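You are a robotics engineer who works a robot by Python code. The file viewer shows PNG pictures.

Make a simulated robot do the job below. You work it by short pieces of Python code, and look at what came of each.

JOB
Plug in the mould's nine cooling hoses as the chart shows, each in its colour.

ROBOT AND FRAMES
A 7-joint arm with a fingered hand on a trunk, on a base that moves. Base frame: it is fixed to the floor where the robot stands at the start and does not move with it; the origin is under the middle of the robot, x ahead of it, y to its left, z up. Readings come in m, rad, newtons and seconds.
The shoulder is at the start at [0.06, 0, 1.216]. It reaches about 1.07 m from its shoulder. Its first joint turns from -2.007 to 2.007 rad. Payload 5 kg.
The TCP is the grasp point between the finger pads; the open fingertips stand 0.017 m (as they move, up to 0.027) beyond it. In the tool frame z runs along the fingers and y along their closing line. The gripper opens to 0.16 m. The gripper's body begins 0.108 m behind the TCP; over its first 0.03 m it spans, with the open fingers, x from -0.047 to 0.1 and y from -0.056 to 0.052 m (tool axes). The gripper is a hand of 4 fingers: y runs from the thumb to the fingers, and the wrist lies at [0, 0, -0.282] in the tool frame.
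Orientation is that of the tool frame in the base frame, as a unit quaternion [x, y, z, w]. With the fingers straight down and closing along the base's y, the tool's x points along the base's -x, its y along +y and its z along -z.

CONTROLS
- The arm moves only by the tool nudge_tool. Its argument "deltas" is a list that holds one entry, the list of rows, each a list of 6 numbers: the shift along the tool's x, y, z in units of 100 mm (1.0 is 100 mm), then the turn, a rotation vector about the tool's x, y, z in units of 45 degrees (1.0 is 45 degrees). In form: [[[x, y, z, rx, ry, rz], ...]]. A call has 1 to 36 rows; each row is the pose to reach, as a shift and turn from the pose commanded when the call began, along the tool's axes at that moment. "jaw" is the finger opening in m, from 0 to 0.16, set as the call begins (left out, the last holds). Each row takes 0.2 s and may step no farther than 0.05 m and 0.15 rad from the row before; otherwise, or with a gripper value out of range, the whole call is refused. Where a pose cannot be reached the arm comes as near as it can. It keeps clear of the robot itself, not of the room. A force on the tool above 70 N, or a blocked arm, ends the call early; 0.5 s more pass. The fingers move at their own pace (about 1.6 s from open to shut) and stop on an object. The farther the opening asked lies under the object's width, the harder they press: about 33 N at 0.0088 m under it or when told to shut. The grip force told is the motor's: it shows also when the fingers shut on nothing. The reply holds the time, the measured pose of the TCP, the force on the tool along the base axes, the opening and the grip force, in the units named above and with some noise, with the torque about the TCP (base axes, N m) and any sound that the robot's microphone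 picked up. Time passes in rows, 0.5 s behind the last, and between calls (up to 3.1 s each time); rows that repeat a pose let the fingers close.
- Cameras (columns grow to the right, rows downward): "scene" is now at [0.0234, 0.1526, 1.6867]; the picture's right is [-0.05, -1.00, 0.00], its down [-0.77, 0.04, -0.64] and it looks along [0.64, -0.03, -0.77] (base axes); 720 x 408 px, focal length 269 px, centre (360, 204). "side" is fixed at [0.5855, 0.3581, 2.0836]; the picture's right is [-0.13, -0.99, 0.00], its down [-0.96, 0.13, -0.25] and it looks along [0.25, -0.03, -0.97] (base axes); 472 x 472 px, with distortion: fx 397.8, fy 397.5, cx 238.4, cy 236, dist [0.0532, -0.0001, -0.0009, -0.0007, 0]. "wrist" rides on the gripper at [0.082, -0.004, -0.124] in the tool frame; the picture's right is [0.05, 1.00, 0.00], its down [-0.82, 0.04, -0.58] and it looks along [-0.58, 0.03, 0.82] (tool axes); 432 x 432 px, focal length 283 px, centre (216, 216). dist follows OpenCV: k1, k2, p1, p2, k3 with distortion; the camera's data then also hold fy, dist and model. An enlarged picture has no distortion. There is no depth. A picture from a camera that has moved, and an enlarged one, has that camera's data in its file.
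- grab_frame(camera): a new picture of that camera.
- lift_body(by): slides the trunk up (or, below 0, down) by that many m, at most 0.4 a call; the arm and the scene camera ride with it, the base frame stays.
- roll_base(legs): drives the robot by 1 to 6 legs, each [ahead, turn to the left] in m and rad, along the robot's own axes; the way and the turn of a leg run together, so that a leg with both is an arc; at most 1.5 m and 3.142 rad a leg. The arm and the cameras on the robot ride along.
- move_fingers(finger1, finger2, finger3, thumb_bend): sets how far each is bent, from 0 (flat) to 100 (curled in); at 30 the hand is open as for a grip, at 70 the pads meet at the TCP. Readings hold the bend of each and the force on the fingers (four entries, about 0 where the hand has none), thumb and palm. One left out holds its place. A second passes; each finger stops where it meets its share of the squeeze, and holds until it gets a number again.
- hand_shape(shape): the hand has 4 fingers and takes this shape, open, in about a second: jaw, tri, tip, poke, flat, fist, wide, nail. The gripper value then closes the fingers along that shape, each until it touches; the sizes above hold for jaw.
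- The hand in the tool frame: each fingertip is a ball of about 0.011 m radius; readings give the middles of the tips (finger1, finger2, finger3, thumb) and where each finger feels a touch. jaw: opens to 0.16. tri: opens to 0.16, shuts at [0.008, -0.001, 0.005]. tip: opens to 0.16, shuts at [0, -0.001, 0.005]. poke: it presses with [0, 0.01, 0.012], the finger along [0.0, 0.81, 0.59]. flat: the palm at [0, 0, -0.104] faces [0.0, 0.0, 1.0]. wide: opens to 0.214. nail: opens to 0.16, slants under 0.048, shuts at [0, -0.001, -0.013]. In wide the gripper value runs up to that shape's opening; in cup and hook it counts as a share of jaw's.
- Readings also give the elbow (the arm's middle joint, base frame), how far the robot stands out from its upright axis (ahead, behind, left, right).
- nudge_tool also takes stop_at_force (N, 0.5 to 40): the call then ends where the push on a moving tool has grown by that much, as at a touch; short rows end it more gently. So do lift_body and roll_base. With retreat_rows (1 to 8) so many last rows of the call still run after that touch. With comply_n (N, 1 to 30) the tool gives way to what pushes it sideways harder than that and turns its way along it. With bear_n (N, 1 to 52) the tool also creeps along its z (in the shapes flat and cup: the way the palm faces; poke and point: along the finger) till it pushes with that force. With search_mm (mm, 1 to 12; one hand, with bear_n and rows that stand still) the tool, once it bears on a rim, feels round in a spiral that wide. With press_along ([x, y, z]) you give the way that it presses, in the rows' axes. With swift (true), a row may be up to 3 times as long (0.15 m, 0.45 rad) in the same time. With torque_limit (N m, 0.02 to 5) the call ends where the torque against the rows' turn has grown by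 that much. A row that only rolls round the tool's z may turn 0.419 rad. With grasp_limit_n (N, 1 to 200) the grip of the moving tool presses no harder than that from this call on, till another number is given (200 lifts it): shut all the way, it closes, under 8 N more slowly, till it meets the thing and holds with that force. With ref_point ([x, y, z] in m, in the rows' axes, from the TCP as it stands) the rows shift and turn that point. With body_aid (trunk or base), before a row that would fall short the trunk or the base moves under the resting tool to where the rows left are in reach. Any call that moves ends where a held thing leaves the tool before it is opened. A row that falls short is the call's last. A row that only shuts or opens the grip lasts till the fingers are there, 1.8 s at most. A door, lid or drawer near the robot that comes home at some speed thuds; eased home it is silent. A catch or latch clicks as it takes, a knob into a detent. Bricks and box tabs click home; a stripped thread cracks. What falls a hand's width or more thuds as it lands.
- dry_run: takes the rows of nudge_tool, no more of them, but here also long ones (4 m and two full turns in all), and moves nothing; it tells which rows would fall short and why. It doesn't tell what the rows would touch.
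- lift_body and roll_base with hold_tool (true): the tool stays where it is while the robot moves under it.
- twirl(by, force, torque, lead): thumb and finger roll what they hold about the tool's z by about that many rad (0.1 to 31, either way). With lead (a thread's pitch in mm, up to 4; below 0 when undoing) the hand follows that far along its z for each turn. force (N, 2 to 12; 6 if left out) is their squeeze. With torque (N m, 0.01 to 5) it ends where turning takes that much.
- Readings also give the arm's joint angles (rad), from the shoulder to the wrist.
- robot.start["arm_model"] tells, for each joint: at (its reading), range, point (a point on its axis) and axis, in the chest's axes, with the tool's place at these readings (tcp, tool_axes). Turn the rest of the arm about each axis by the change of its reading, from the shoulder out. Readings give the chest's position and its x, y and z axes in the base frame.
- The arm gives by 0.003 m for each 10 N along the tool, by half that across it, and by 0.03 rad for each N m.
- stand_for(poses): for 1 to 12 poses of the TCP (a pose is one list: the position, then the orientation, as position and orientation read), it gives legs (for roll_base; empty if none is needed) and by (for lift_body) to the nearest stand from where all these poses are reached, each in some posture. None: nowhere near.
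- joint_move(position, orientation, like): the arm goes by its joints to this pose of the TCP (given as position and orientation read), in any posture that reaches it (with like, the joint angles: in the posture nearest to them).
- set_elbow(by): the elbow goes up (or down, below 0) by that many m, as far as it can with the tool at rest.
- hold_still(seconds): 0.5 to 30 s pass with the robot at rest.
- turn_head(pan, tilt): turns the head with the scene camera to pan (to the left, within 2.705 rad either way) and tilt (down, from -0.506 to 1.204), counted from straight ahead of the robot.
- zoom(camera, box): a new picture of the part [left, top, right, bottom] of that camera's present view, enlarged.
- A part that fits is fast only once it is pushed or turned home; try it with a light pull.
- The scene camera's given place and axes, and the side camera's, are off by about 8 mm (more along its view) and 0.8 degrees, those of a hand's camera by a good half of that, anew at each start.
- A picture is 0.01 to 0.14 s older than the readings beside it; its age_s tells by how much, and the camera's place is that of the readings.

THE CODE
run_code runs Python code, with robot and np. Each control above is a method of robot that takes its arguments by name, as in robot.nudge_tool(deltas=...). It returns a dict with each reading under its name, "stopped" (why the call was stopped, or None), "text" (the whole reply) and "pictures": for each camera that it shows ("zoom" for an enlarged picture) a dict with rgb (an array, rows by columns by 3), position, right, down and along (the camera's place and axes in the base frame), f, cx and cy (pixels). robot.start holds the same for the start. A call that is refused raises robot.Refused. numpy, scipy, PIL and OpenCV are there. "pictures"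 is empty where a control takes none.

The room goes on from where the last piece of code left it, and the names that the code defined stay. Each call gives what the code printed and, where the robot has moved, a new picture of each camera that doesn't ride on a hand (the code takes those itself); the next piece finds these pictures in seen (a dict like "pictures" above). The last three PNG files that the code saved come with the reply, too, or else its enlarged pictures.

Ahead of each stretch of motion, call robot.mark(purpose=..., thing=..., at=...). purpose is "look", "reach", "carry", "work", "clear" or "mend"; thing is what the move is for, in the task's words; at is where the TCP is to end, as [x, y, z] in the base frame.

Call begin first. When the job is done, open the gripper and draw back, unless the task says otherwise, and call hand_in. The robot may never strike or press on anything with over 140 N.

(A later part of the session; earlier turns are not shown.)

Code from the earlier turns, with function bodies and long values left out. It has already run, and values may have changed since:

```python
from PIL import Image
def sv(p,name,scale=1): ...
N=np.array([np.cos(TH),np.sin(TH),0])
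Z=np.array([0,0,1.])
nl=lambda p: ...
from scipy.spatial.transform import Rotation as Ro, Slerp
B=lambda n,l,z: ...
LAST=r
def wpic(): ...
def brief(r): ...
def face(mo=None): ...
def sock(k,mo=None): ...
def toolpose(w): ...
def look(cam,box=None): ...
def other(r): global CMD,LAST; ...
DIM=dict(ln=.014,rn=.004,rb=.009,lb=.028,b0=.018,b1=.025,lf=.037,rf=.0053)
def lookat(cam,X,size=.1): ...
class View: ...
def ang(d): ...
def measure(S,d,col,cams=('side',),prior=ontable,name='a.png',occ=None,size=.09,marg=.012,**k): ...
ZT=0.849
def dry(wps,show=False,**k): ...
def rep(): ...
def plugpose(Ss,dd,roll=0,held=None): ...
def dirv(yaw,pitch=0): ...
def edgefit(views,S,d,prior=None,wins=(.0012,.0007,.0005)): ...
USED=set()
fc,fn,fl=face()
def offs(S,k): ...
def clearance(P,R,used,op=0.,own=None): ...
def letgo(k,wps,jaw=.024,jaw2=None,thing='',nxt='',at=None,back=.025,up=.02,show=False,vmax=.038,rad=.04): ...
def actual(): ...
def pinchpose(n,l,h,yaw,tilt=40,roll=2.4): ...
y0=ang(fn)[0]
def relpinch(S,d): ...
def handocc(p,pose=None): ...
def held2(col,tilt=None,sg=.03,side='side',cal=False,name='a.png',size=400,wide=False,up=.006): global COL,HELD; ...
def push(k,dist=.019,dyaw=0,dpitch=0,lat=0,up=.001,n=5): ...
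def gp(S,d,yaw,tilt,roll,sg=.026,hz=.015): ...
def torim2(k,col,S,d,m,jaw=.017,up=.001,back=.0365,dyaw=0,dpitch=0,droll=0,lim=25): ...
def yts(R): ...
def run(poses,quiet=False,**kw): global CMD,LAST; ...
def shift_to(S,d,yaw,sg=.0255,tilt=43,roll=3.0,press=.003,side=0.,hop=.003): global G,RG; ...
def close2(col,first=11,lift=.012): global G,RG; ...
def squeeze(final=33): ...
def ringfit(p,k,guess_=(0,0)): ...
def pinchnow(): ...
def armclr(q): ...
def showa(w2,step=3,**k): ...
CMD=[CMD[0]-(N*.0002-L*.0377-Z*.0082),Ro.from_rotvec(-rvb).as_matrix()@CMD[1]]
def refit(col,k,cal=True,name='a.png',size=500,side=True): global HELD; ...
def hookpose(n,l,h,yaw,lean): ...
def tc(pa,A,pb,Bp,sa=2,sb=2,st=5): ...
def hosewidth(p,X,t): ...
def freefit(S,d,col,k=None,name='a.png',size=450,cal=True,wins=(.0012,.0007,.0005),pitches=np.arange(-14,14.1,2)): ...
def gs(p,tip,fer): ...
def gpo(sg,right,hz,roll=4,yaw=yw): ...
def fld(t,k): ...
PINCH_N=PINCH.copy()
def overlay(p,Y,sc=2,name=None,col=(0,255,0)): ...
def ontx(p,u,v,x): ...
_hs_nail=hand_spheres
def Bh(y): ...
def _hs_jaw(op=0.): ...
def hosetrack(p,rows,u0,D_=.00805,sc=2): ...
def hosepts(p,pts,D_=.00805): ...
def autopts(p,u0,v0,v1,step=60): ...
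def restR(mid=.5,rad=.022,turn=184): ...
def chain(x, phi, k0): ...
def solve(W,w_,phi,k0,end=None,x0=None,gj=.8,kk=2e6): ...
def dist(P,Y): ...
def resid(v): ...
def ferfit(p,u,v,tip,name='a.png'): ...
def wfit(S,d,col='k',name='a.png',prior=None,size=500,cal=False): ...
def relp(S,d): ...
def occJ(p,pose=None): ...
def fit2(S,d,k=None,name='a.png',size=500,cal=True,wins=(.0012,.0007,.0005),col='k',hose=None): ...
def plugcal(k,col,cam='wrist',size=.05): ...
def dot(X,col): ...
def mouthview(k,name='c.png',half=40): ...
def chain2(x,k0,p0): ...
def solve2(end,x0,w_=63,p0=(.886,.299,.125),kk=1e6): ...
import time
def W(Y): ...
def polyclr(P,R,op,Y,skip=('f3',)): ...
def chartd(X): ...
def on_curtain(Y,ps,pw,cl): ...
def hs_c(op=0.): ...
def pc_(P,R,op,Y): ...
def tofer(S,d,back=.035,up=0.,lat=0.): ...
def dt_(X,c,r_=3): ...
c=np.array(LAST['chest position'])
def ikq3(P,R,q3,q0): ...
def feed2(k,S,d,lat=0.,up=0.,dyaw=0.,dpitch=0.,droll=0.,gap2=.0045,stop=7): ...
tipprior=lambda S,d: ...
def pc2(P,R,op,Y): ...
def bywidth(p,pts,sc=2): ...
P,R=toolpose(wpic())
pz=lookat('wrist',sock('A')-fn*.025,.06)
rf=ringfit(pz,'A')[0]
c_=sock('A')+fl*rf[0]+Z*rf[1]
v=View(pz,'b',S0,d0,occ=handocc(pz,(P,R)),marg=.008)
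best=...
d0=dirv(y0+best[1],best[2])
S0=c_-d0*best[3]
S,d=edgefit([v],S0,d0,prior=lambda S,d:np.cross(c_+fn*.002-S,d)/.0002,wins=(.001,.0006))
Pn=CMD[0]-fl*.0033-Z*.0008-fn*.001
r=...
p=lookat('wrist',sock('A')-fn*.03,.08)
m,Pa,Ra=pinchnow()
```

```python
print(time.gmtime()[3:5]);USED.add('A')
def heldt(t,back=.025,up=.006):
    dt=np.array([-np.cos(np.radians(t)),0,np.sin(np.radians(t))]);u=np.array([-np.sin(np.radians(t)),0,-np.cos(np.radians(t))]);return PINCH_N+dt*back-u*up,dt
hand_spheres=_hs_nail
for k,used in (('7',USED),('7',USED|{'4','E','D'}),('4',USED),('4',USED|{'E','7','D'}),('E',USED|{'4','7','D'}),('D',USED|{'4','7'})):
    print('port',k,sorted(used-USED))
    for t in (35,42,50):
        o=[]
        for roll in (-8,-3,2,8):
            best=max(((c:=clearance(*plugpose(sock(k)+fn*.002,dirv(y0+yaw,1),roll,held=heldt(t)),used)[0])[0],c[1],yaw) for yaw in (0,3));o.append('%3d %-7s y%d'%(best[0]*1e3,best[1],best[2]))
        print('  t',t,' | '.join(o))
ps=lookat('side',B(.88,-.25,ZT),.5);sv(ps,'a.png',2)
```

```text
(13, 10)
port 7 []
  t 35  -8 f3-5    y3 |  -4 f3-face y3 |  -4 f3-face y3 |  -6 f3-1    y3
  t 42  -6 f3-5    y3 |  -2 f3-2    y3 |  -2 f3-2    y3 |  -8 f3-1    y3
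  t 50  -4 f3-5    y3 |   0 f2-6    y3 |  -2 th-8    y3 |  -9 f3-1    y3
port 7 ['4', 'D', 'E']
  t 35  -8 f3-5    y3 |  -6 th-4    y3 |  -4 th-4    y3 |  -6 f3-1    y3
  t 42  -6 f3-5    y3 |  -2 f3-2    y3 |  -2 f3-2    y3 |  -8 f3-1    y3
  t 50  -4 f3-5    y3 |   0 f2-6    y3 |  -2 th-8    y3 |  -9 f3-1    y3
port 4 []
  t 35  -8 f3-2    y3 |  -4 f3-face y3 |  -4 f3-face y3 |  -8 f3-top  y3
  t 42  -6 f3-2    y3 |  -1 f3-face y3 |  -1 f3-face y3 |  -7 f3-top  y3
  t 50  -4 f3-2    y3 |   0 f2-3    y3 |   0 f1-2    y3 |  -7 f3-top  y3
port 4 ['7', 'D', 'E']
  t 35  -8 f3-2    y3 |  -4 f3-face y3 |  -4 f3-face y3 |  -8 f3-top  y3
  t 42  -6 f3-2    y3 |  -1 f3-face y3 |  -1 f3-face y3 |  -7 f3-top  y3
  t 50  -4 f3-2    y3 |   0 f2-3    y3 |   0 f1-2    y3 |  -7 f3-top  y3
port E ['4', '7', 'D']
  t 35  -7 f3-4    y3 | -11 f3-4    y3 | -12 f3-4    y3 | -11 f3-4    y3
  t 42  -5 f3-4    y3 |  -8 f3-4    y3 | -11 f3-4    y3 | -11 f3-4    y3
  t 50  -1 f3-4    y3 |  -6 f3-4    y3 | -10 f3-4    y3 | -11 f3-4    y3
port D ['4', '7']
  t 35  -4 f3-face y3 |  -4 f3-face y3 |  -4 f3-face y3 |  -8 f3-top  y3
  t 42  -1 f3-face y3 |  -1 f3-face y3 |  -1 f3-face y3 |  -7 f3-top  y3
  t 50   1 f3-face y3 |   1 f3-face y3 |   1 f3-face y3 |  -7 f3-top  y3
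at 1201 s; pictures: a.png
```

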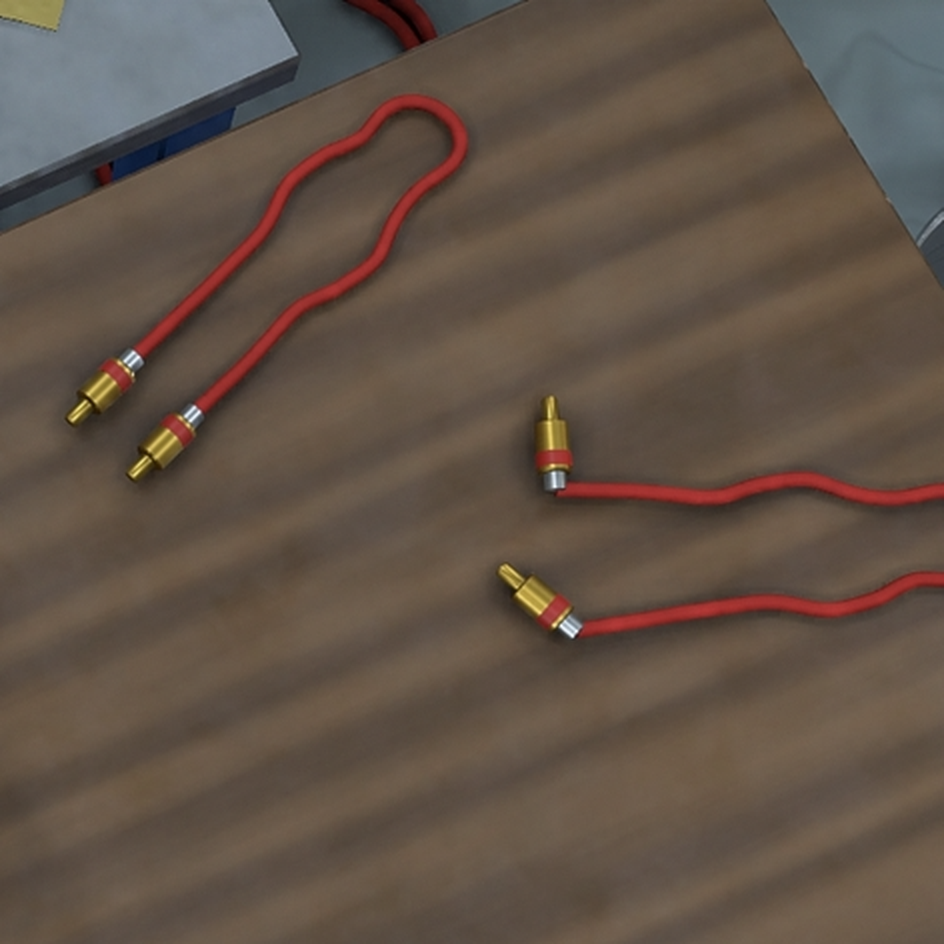

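```python
print(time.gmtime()[3:5],LAST['chest position'],LAST['trunk travel left (down, up)'])
ps=lookat('side',B(.88,-.25,ZT),.5)
Sn,dn=gs(ps,(131/2,478/2),(197/2,408/2));Sn,dn,i1=measure(Sn,dn,'r',name=None)
Sf,df=gs(ps,(71/2,422/2),(136/2,353/2));Sf,df,i2=measure(Sf,df,'r',name=None)
S1r,d1r=gs(ps,(503/2,567/2),(577/2,633/2));S1r,d1r,i3=measure(S1r,d1r,'r',name=None)
Image.fromarray(np.hstack([i1,i2,i3])).save('a.png')
y=np.cross(Z,dn);y/=np.linalg.norm(y);print('sep',(Sf-df*.033-Sn+dn*.033)@y,'axial',(Sf-Sn)@dn)
Gq,Rq=gp(Sn,dn,ang(dn)[0],5,3,sg=.022,hz=.0162);print(nl(Gq+Rq@[0,0,-.282])-[0,0,ZT],np.linalg.norm(Gq+Rq@[0,0,-.282]-np.array(LAST['chest position'])+Z*.15))
print(robot.stand_for(poses=[list(Gq)+list(Ro.from_matrix(Rq).as_quat())])['text'][:400])
showa([pinchpose(.83,.445,.25,-2,16,0),pinchpose(.80,.2,.30,25,6,0),pinchpose(.84,-.06,.27,100,0,3)],step=3)
```

```text
(13, 40) [0.1116, 0.1831, 1.364] [-0.973, 0.017]
plug [ 0.9589 -0.0958  0.8573] (109.7, -2.8) 357
plug [ 1.0001 -0.0806  0.8572] (109.6, -3.3) 347
plug [ 0.8145 -0.2389  0.8578] (23.5, -0.6) 180
sep -0.043932594501049124 axial 0.0004193028020467256
[ 1.0003 -0.1291  0.2827] 0.8834846290184697
legs: [[0.0, -1.107], [0.1677, 0.0], [0.0, 1.107]]
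by: -0.2
[0.893 0.451 0.196] [-1.14  1.46 -1.26  1.32 -1.38 -1.15  1.72  0.  ] (0.218, array([0.42, 0.47, 1.39])) (87, 'f1')
[0.83  0.42  0.253] [-1.24  1.29 -1.28  1.6  -1.36 -1.24  1.55  0.  ] (0.272, array([0.38, 0.48, 1.46])) (121, 'f1')
[0.813 0.303 0.279] [-1.1   1.2  -1.31  1.73 -1.34 -1.4   1.13  0.  ] (0.353, array([0.42, 0.44, 1.5 ])) (233, 'f1')
[0.803 0.192 0.297] [-0.91  1.17 -1.33  1.73 -1.37 -1.56  0.76  0.  ] (0.388, array([0.48, 0.39, 1.51])) (336, 'f3')
[0.814 0.113 0.29 ] [-0.72  1.21 -1.31  1.62 -1.38 -1.65  0.36  0.  ] (0.405, array([0.53, 0.35, 1.49])) (409, 'f3')
[0.826 0.037 0.281] [-0.55  1.27 -1.31  1.48 -1.39 -1.72 -0.02  0.  ] (0.421, array([0.56, 0.3 , 1.47])) (494, 'f3')
[ 0.837 -0.036  0.273] [-0.39  1.34 -1.33  1.33 -1.4  -1.76 -0.39  0.  ] (0.437, array([0.59, 0.24, 1.45])) (590, 'f3')
[ 0.84 -0.06  0.27] [-0.34  1.36 -1.33  1.28 -1.4  -1.77 -0.51  0.  ] (0.442, array([0.59, 0.23, 1.44])) (623, 'f3')
21 every row is in reach
at 1201 s; pictures: scene, side, a.png
```

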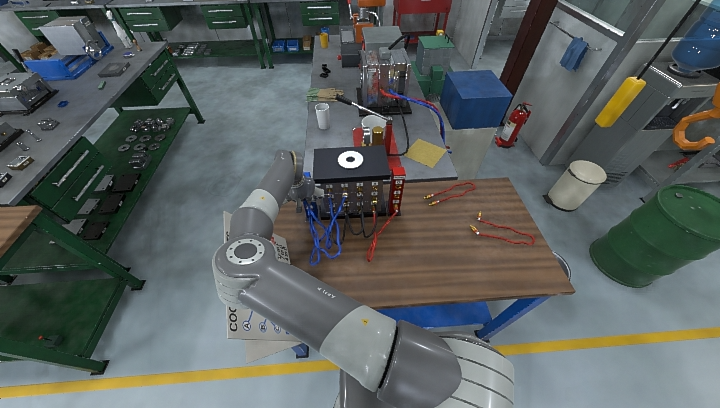

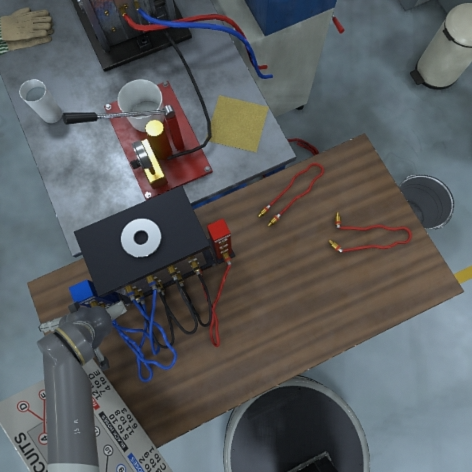

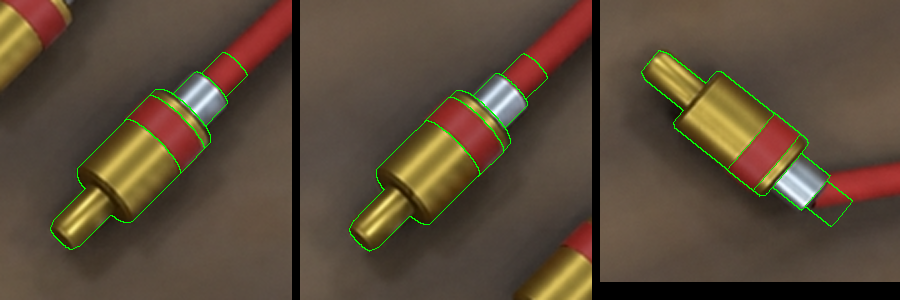

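```python
w=[pinchpose(.825,.44,.255,-2,16,0),pinchpose(.80,.2,.30,25,6,0),pinchpose(.86,-.07,.265,106,-10,3)]
Gq,Rq=gp(Sn,dn,110,-15,2,sg=.036,hz=.03)
r=letgo('A',w,jaw=.024,jaw2=.052,thing='blue hose plug in port A',nxt='far red hose, nearer plug',at=Gq,back=.03,up=.025);rep()
r=other(robot.lift_body(by=-.15));CMD=[CMD[0]-Z*.15,CMD[1]];brief(r);print(r['chest position'],r['fingertips'],nl(np.array(r['position']))-nl(CMD[0]))
T=np.array(r['fingertips']);y=np.cross(Z,dn);y/=np.linalg.norm(y)
TH=Sn-dn*.037-y*.021;TH[2]=ZT+.0185
Pq=TH-Rq@T[3]
print([round(((Pq+Rq@t_)[2]-ZT)*1e3,1) for t_ in T])
showa([(Pq+Z*.03,Rq),(Pq,Rq)],step=3)
sv(lookat('side',B(.80,.33,ZT+.1),.4),'a.png',2)
```

```text
t 1207.6 nl [ 0.8567 -0.0728  1.1006] err [-0.8984  0.1978 -0.8605] F [-0.6 -0.1  0.2] T [0.02 0.02 0.  ] gap 0.0509 grip 0.0 q [-0.43  1.45 -1.44  1.31 -1.41 -1.63 -0.64]  
 pinch z 1.1128 ff [0.0, 0.0, 0.1, 0.0, 0.1, 0.0] touch None tips [[31.0, 123.6, -14.7], [-0.5, 36.0, -8.5], [-29.8, 125.3, -14.6], [0.3, -38.3, -10.9]]
t 1209.8 nl [ 0.856  -0.0725  0.9524] err [-1.6283  0.5401  0.9395] F [-0.3  0.2  0.1] T [-0.01 -0.01  0.03] gap 0.0509 grip 0.1 q [-0.44  1.46 -1.44  1.31 -1.4  -1.63 -0.64]  
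[0.1156, 0.1835, 1.2205] [[0.031, 0.1236, -0.0147], [-0.0005, 0.036, -0.0085], [-0.0298, 0.1253, -0.0146], [0.0003, -0.0383, -0.0109]] [-0.0016  0.0005  0.0009]
[np.float64(44.7), np.float64(22.7), np.float64(29.1), np.float64(18.5)]
Traceback (most recent call last):
  File "code377", line 13, in clrC
    for name,dd in [('chart',chartd(X)),('B',plugd(X,'B')),('mf',boxd(X,(.9235,.429,0),(.975,.479,.245))),('plate',boxd(X,(.905,.418,0),(.99,.49,.007))),('hoseB',polyd(X,HB[1:32])-.004),('9',plugd(X,'9')),('5',plugd(X,'5'))]:
                                             ~~~~~^^^^^^^
  File "code377", line 9, in plugd
    c=sock(k);x=-((X-c)@fn);rad=np.hypot((X-c)@fl,(X-c)[:,2])
  File "code20", line 10, in sock
    c,n,l=face(mo);return c+l*GRID[k][0]+Z*.06*GRID[k][1]
          ~~~~^^^^
  File "code20", line 8, in face
    a=TH+mo[3];n=np.array([np.cos(a),np.sin(a),0]);return B(*mo[:3]),n,np.cross(Z,n)
                 ~~~~~~~~^^^^^^^^^^^^^^^^^^^^^^^^^
ValueError: setting an array element with a sequence. The requested array has an inhomogeneous shape after 1 dimensions. The detected shape was (3,) + inhomogeneous part.
at 1210 s; pictures: scene, side
```

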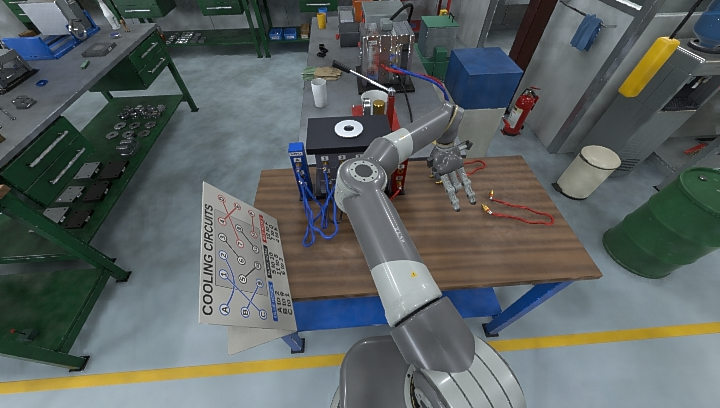

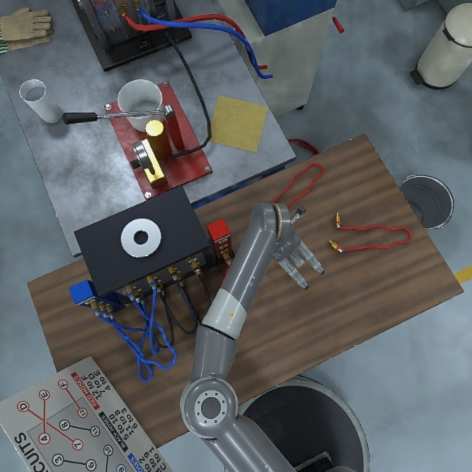

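```python
THB=TH.copy();TH=float(np.arctan2(N[1],N[0]));print(face()[1],fn,face()[0],fc)
sv(look('wrist'),'b.png',2)
showa([(Pq+Z*.03,Rq),(Pq,Rq)],step=3)
sv(lookat('side',B(.80,.33,ZT+.1),.4),'a.png',2)
```

```text
[0.9525 0.3044 0.    ] [0.9525 0.3044 0.    ] [0.7951 0.5414 0.974 ] [0.7951 0.5414 0.974 ]
[ 0.868 -0.075  0.11 ] [-0.42  1.47 -1.44  1.28 -1.4  -1.62 -0.64  0.  ] (0.343, array([0.6 , 0.25, 1.25])) (593, 'palm')
[ 0.932 -0.118  0.069] [-0.22  1.57 -1.44  0.92 -1.4  -1.56 -0.55  0.  ] (0.37, array([0.61, 0.18, 1.22])) (626, 'palm')
[ 0.957 -0.135  0.024] [-0.1   1.65 -1.44  0.7  -1.41 -1.51 -0.47  0.  ] (0.382, array([0.61, 0.13, 1.19])) (634, 'palm')
[ 0.957 -0.135  0.024] [-0.1   1.65 -1.44  0.7  -1.41 -1.51 -0.47  0.  ] (0.382, array([0.61, 0.13, 1.19])) (634, 'palm')
7 every row is in reach
at 1210 s; pictures: scene, side, b.png, a.png
```

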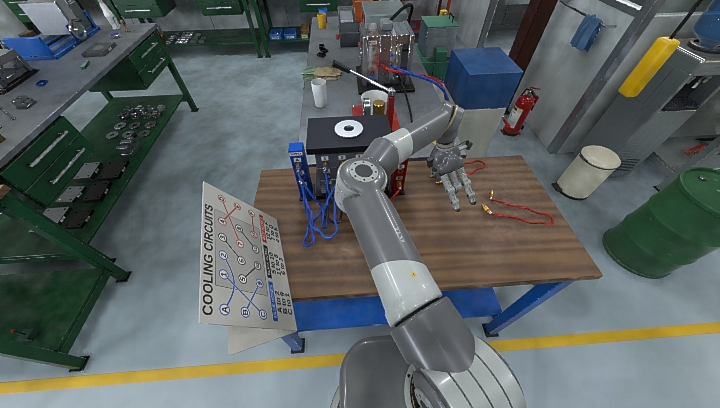

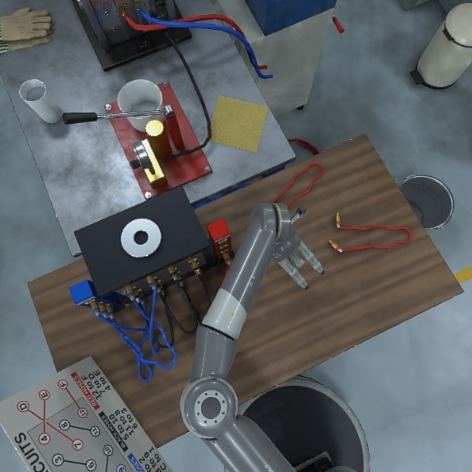

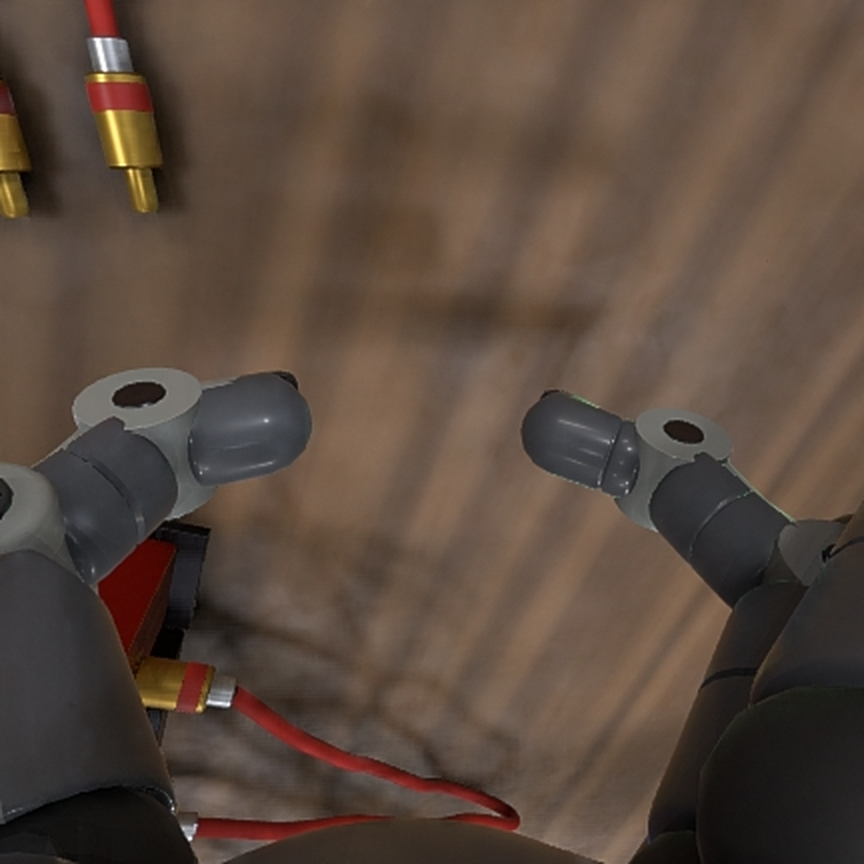

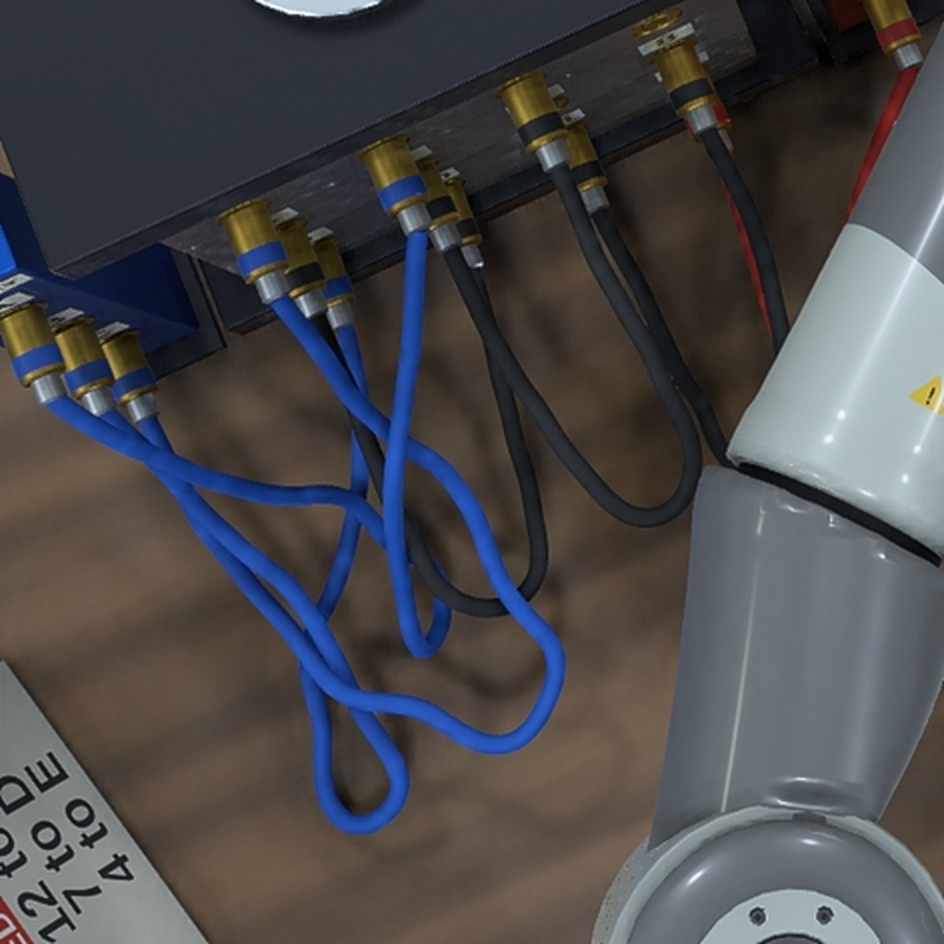

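```python
Pq=THB-Rq@np.array([0,-.06,.003])
r=run(dry([(Pq+Z*.05,Rq),(Pq+Z*.028,Rq)],vmax=.025,rad=.02)+[(Pq+Z*.028,Rq)],jaw=.095);rep()
Sn,dn,i1=measure(Sn,dn,'r',cams=('wrist',),occ=None,name=None);Sf,df,i2=measure(Sf,df,'r',cams=('wrist',),occ=None,name=None);Image.fromarray(np.hstack([i1,i2])).save('a.png')
sv(look('wrist'),'b.png',2)
```

```text
t 1211.7 nl [ 0.9344 -0.1419  0.9032] err [-0.2258  0.3737 -0.6098] F [ 0.6  0.1 -0.7] T [0.01 0.01 0.04] gap 0.0943 grip 0.1 q [-0.18  1.58 -1.44  0.88 -1.43 -1.54 -0.56]  
 pinch z 0.9160 ff [0.0, 0.0, 0.1, 0.1, 0.0, 0.0] touch None tips [[31.0, 123.6, -14.7], [0.2, 57.7, 6.0], [-29.8, 125.3, -14.6], [0.6, -59.9, 3.5]]
plug [ 0.9585 -0.0948  0.8583] (110.2, 0.5) 142
plug [ 1.0188 -0.0978  0.8481] (72.0, -43.7) 648
at 1212 s; pictures: scene, side, a.png, b.png
```

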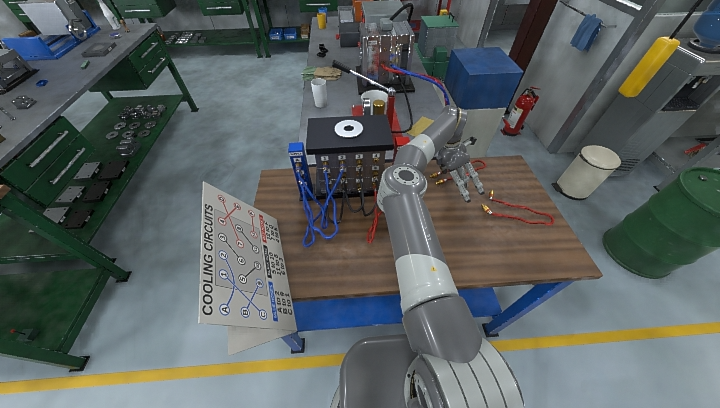

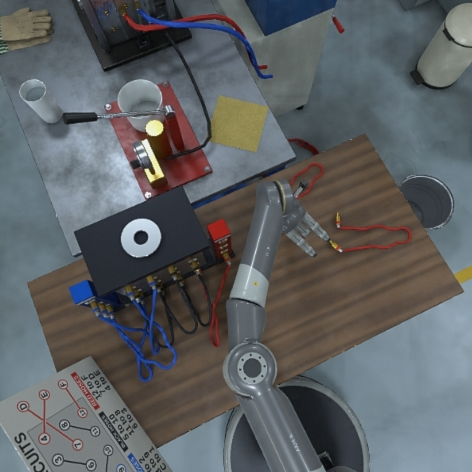

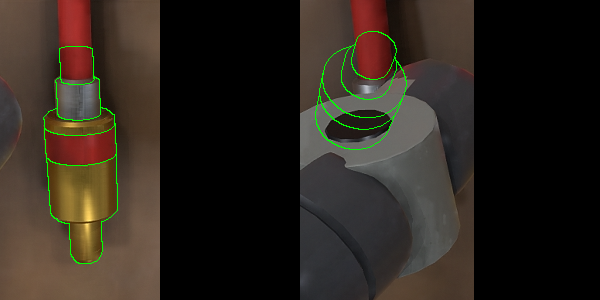

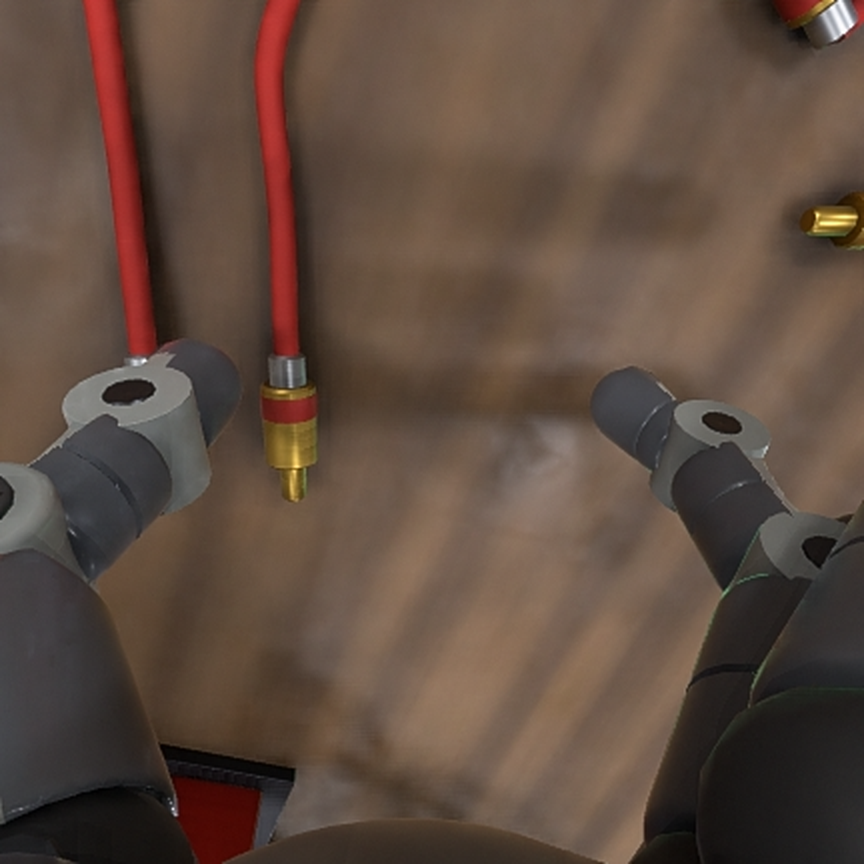

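```python
T=np.array(LAST['fingertips']);y=np.cross(Z,dn);y/=np.linalg.norm(y)
THB=Sn-dn*.0365-y*.0212;THB[2]=ZT+.0195
e_=actual()[0]-CMD[0];Pq=THB-Rq@T[3]-e_
robot.mark(purpose='work',thing='far red hose, nearer plug rolled into reach',at=(Pq+y*.095).tolist())
r=run([(Pq+Z*.016,Rq),(Pq+Z*.007,Rq),(Pq+Z*.002,Rq),(Pq,Rq)],quiet=True);rep();print(r['force'])
r=run(dry([(Pq+y*.02+dn*.007,Rq),(Pq+y*.06+dn*.003,Rq),(Pq+y*.098-dn*.006,Rq)],vmax=.011,rad=.02));rep()
pw=look('wrist');sv(pw,'b.png',2);sv(lookat('scene',B(.93,-.18,ZT),.3),'a.png',1.5)
```

```text
pinch z 0.8880 ff [0.0, 0.1, 0.1, 0.0, 0.1, 0.1] touch None tips [[31.0, 123.6, -14.7], [0.2, 57.7, 6.0], [-29.8, 125.3, -14.6], [0.6, -59.9, 3.5]]
[0.8, 0.6, -0.1]
t 1215.2 nl [ 0.8441 -0.1808  0.8755] err [-0.435  -0.4975 -1.868 ] F [ 0.5 -0.3  0.2] T [-0.02  0.03 -0.05] gap 0.0943 grip 0.1 q [-0.3   1.6  -1.43  1.31 -1.32 -1.42 -0.92]  
 pinch z 0.8876 ff [0.0, 0.0, 0.0, 0.0, 0.3, 0.0] touch None tips [[31.0, 123.6, -14.7], [0.2, 57.7, 6.0], [-29.8, 125.3, -14.6], [0.6, -59.9, 3.5]]
at 1215 s; pictures: scene, side, b.png, a.png
```

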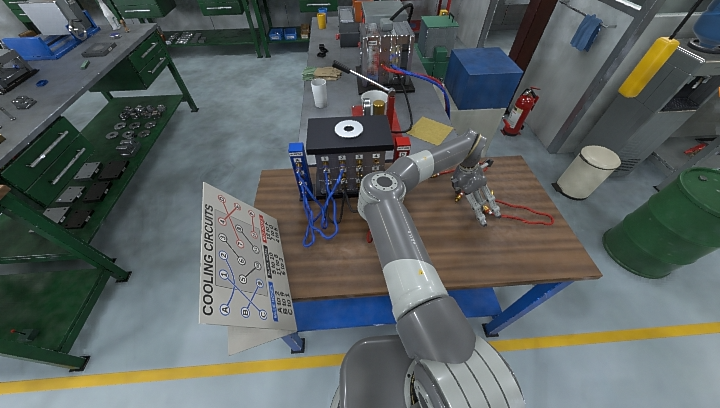

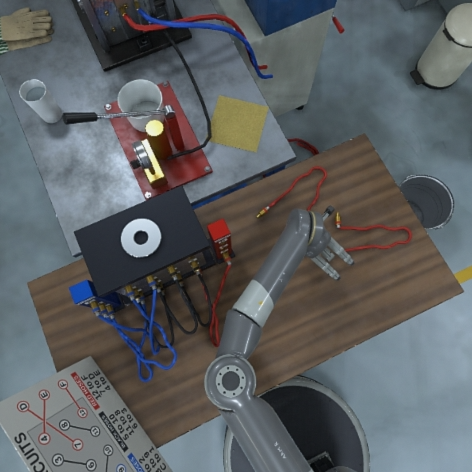

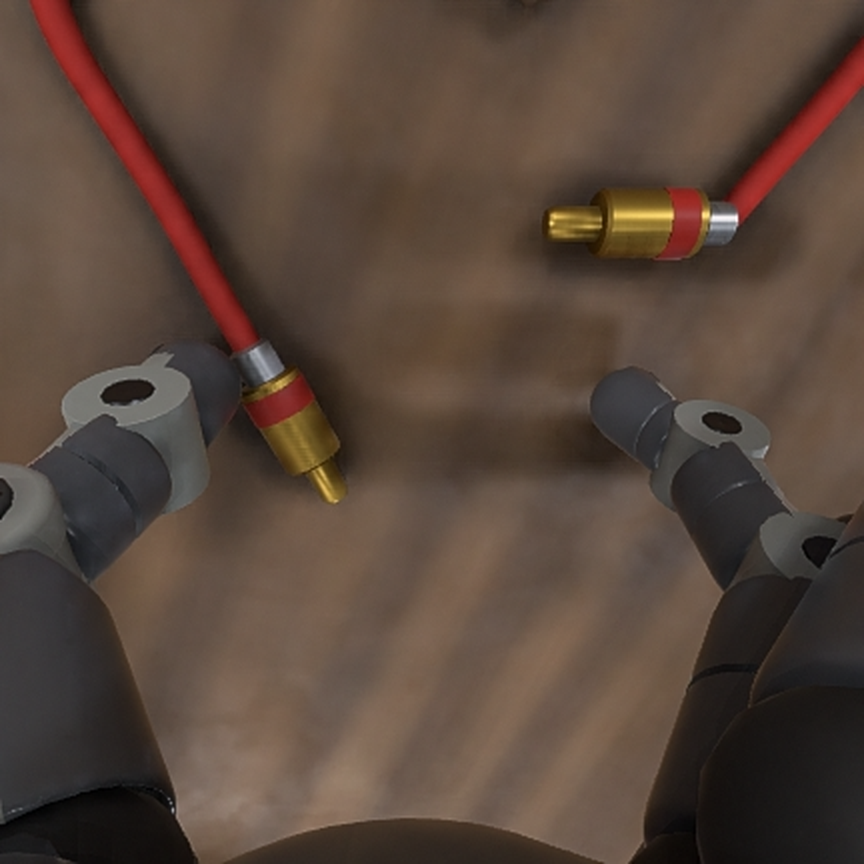

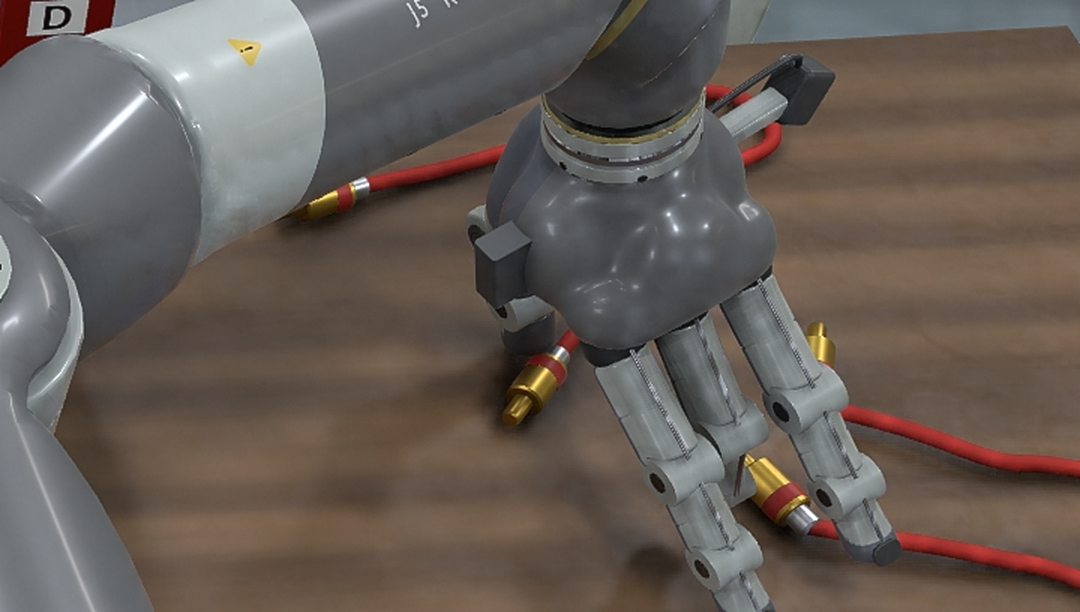

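```python
S,d=gs(pw,(337/2,501/2),(252/2,344/2));S,d,im=measure(S,d,'r',cams=('wrist',),occ=None,name='a.png');yw=ang(d)[0]
G,RG=gp(S,d,yw+1,5,3.5,sg=.022,hz=.0162)
robot.mark(purpose='reach',thing='far red hose, first plug',at=G.tolist())
ps_=dry([(G+Z*.005,RG)],vmax=.014,wmax=.14);print(len(ps_))
r=run(ps_+[ps_[-1]],jaw=.028,grasp_limit_n=30);rep()
S,d,im=measure(S,d,'r',cams=('wrist',),occ=handocc,name='a.png');relpinch(S,d);sv(look('wrist'),'b.png',2)
```

```text
plug [ 0.8637 -0.149   0.858 ] (136.5, -0.7) 156
5
t 1216.9 nl [ 0.874  -0.1662  0.8551] err [-2.66   -0.4779 -2.4417] F [-0.7  0.2 -0.3] T [ 0.01 -0.03  0.03] gap 0.0292 grip 0.0 q [ 0.03  1.58 -1.28  0.74 -1.36 -1.75 -1.04]  
 pinch z 0.8690 ff [0.1, 0.0, 0.0, 0.0, 0.1, 0.0] touch None tips [[30.0, 124.2, -14.1], [0.1, 22.2, -12.2], [-29.8, 125.3, -14.6], [0.4, -29.1, -14.2]]
plug [ 0.8631 -0.1467  0.8582] (136.8, 0.4) 171
pinch back 23.0 left 3.0 up 10.7 | tilt 4.6 yaw -0.9
at 1217 s; pictures: scene, side, a.png, b.png
```

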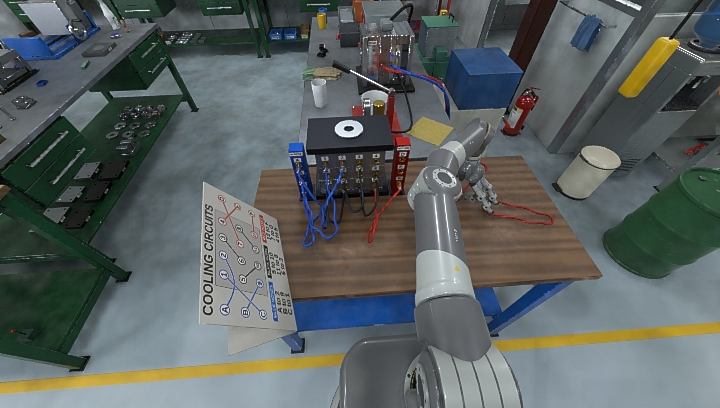

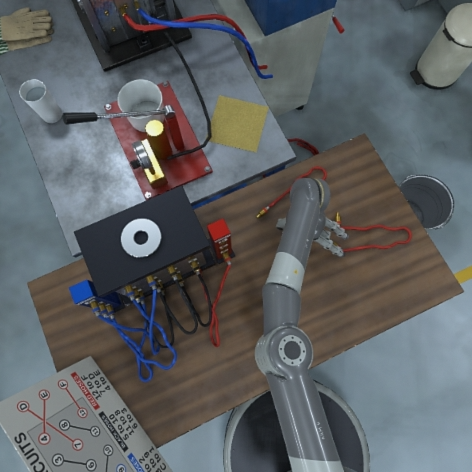

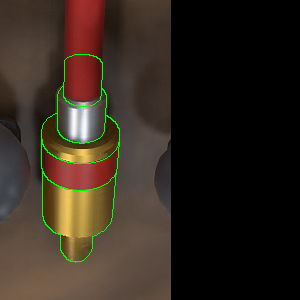

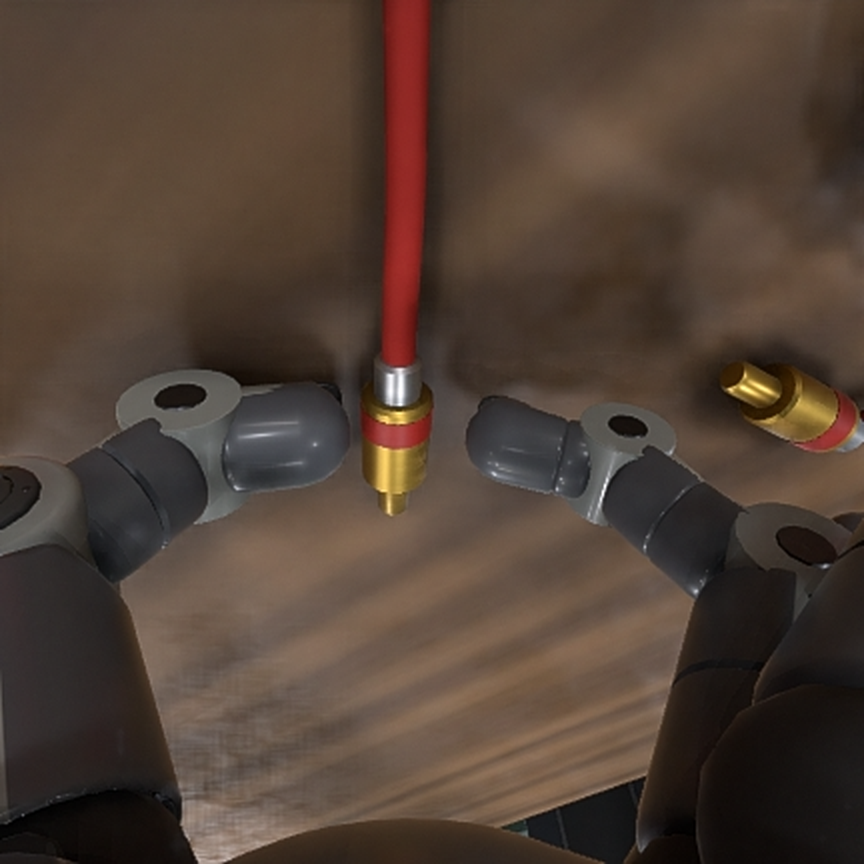

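```python
import inspect, time
print(nl(S),ang(d))
a=look('side',[60,60,472,472]); w=lookat('wrist',S-d*.018,.07)
Image.fromarray(a['rgb']).save('a.png');Image.fromarray(w['rgb']).save('b.png')
sc=robot.grab_frame(camera='scene')['pictures']['scene'];Image.fromarray(sc['rgb']).save('c.png')
```

```text
[ 0.8631 -0.1467  0.8582] (136.8, 0.4)
at 1217 s; pictures: a.png, b.png, c.png
```

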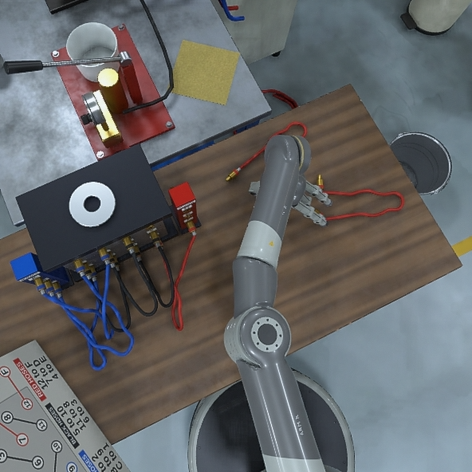

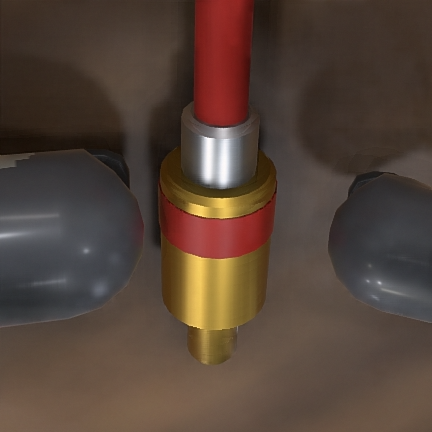

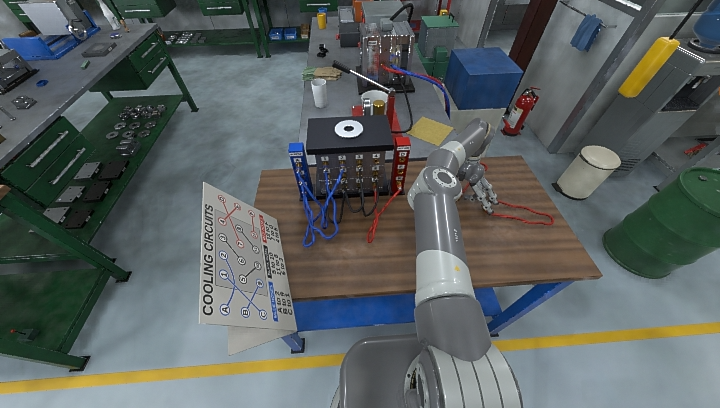

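```python
S,d,im=measure(S,d,'r',cams=('wrist',),occ=lambda p:handocc(p,actual()),size=.07,name='b.png');relpinch(S,d)
robot.mark(purpose='reach',thing='second red hose, first plug',at=gp(S,d,137.5,5,3.5,sg=.021,hz=.0162)[0].tolist())
r=shift_to(S,d,137.5,sg=.021,tilt=5,roll=3.5,press=.003)
print(r['force'])
relpinch(S,d)
w=lookat('wrist',S-d*.018,.07);sv(w,'a.png')
```

```text
plug [ 0.8632 -0.1467  0.8583] (136.8, 0.4) 69
pinch back 22.9 left 2.9 up 10.5 | tilt 4.7 yaw -0.9
t 1218.1 nl [ 0.8757 -0.1615  0.8494] err [-1.2196  1.1036 -0.1417] F [0.1 0.8 5.1] T [ 0.12 -0.12  0.03] gap 0.0289 grip 0.1 q [ 0.02  1.59 -1.28  0.74 -1.36 -1.74 -1.04]  
 pinch z 0.8638 ff [0.1, 0.1, 0.0, 0.0, 5.7, 0.0] touch [None, None, None, [0.0023, -0.0279, -0.0022]] tips [[29.7, 125.0, -15.3], [0.6, 24.7, -12.1], [-29.8, 125.3, -14.6], [0.3, -26.5, -15.1]]
[-0.2, 0.8, 5.1]
pinch back 20.9 left -1.1 up 5.1 | tilt 4.6 yaw -0.9
at 1218 s; pictures: scene, side, b.png, a.png
```

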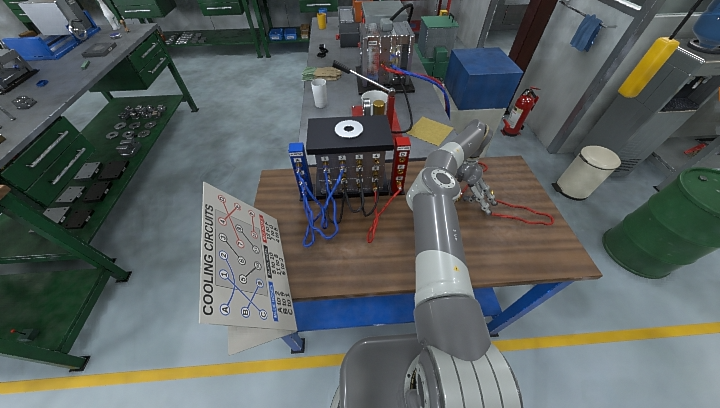

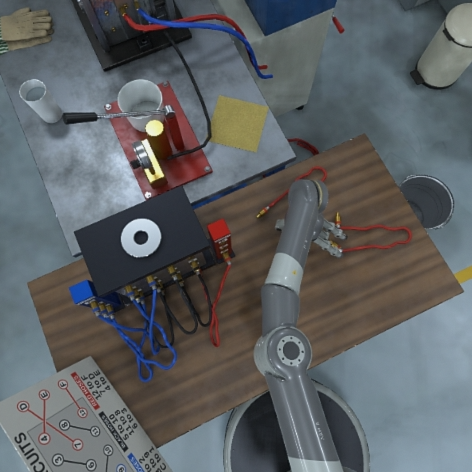

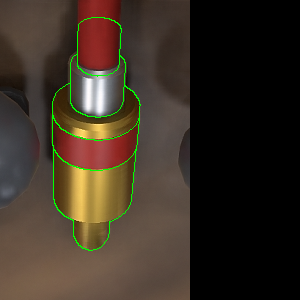

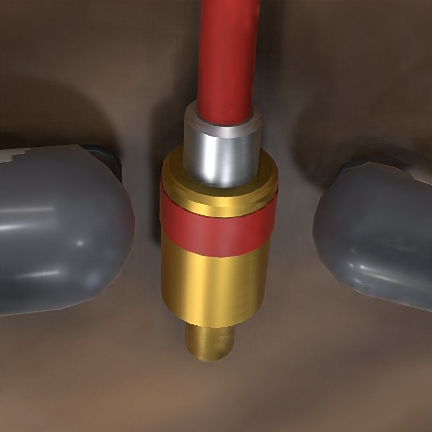

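```python
ok=close2('r');print(ok)
if ok:
    print(squeeze())
    S,d,im=held2('r',tilt=5,sg=.021,wide=True,side=False,name='b.png')
w=lookat('wrist',S-d*.018,.07);sv(w,'a.png')
```

```text
pinch z 0.8619 ff [0.0, 8.0, 0.0, 0.0, 11.4, 0.0] touch [None, [-0.0006, 0.0073, -0.0109], None, [0.0013, -0.0129, -0.0103]] tips [[29.3, 114.0, -6.5], [0.0, 14.4, -13.2], [-29.7, 114.7, -7.2], [0.9, -20.1, -15.9]]
gap 0.0128 g 11.1
 pinch z 0.8730 ff [0.0, 7.7, 0.0, 0.0, 8.0, 0.0] touch [None, [-0.0003, 0.0071, -0.0109], None, [-0.0002, -0.0098, -0.0122]] tips [[29.8, 99.7, 2.1], [-0.5, 15.0, -11.2], [-30.6, 95.5, 3.1], [0.9, -20.1, -15.9]]
gap 0.0121 g 11.3 None
True
 pinch z 0.8731 ff [0.1, 26.9, 0.0, 0.1, 26.7, 0.0] touch [None, [0.0004, 0.0068, -0.0112], None, [0.0003, -0.0108, -0.0116]] tips [[30.2, 95.2, 3.5], [-0.3, 14.1, -12.6], [-30.7, 93.8, 4.2], [-0.2, -18.9, -14.8]]
gap 0.0087 g 32.9 None
 pinch z 0.8732 ff [0.0, 26.8, 0.0, 0.1, 26.8, 0.1] touch [None, [-0.0001, 0.0073, -0.0109], None, [-0.0007, -0.0099, -0.0126]] tips [[29.8, 124.5, -14.8], [-0.3, 14.1, -12.6], [-30.1, 125.5, -15.9], [-0.2, -18.9, -14.8]]
True
plug [ 0.8637 -0.147   0.8677] (137.7, 0.8) (37.1, 0.5, 0.8, 0.0, 'alt', 31.7) (37.8, 0.0, 0.0, -0.0) | back 20.8 up 6.4, y -0.9, tilt 4.3 yaw 0.1
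at 1223 s; pictures: scene, side, b.png, a.png
```

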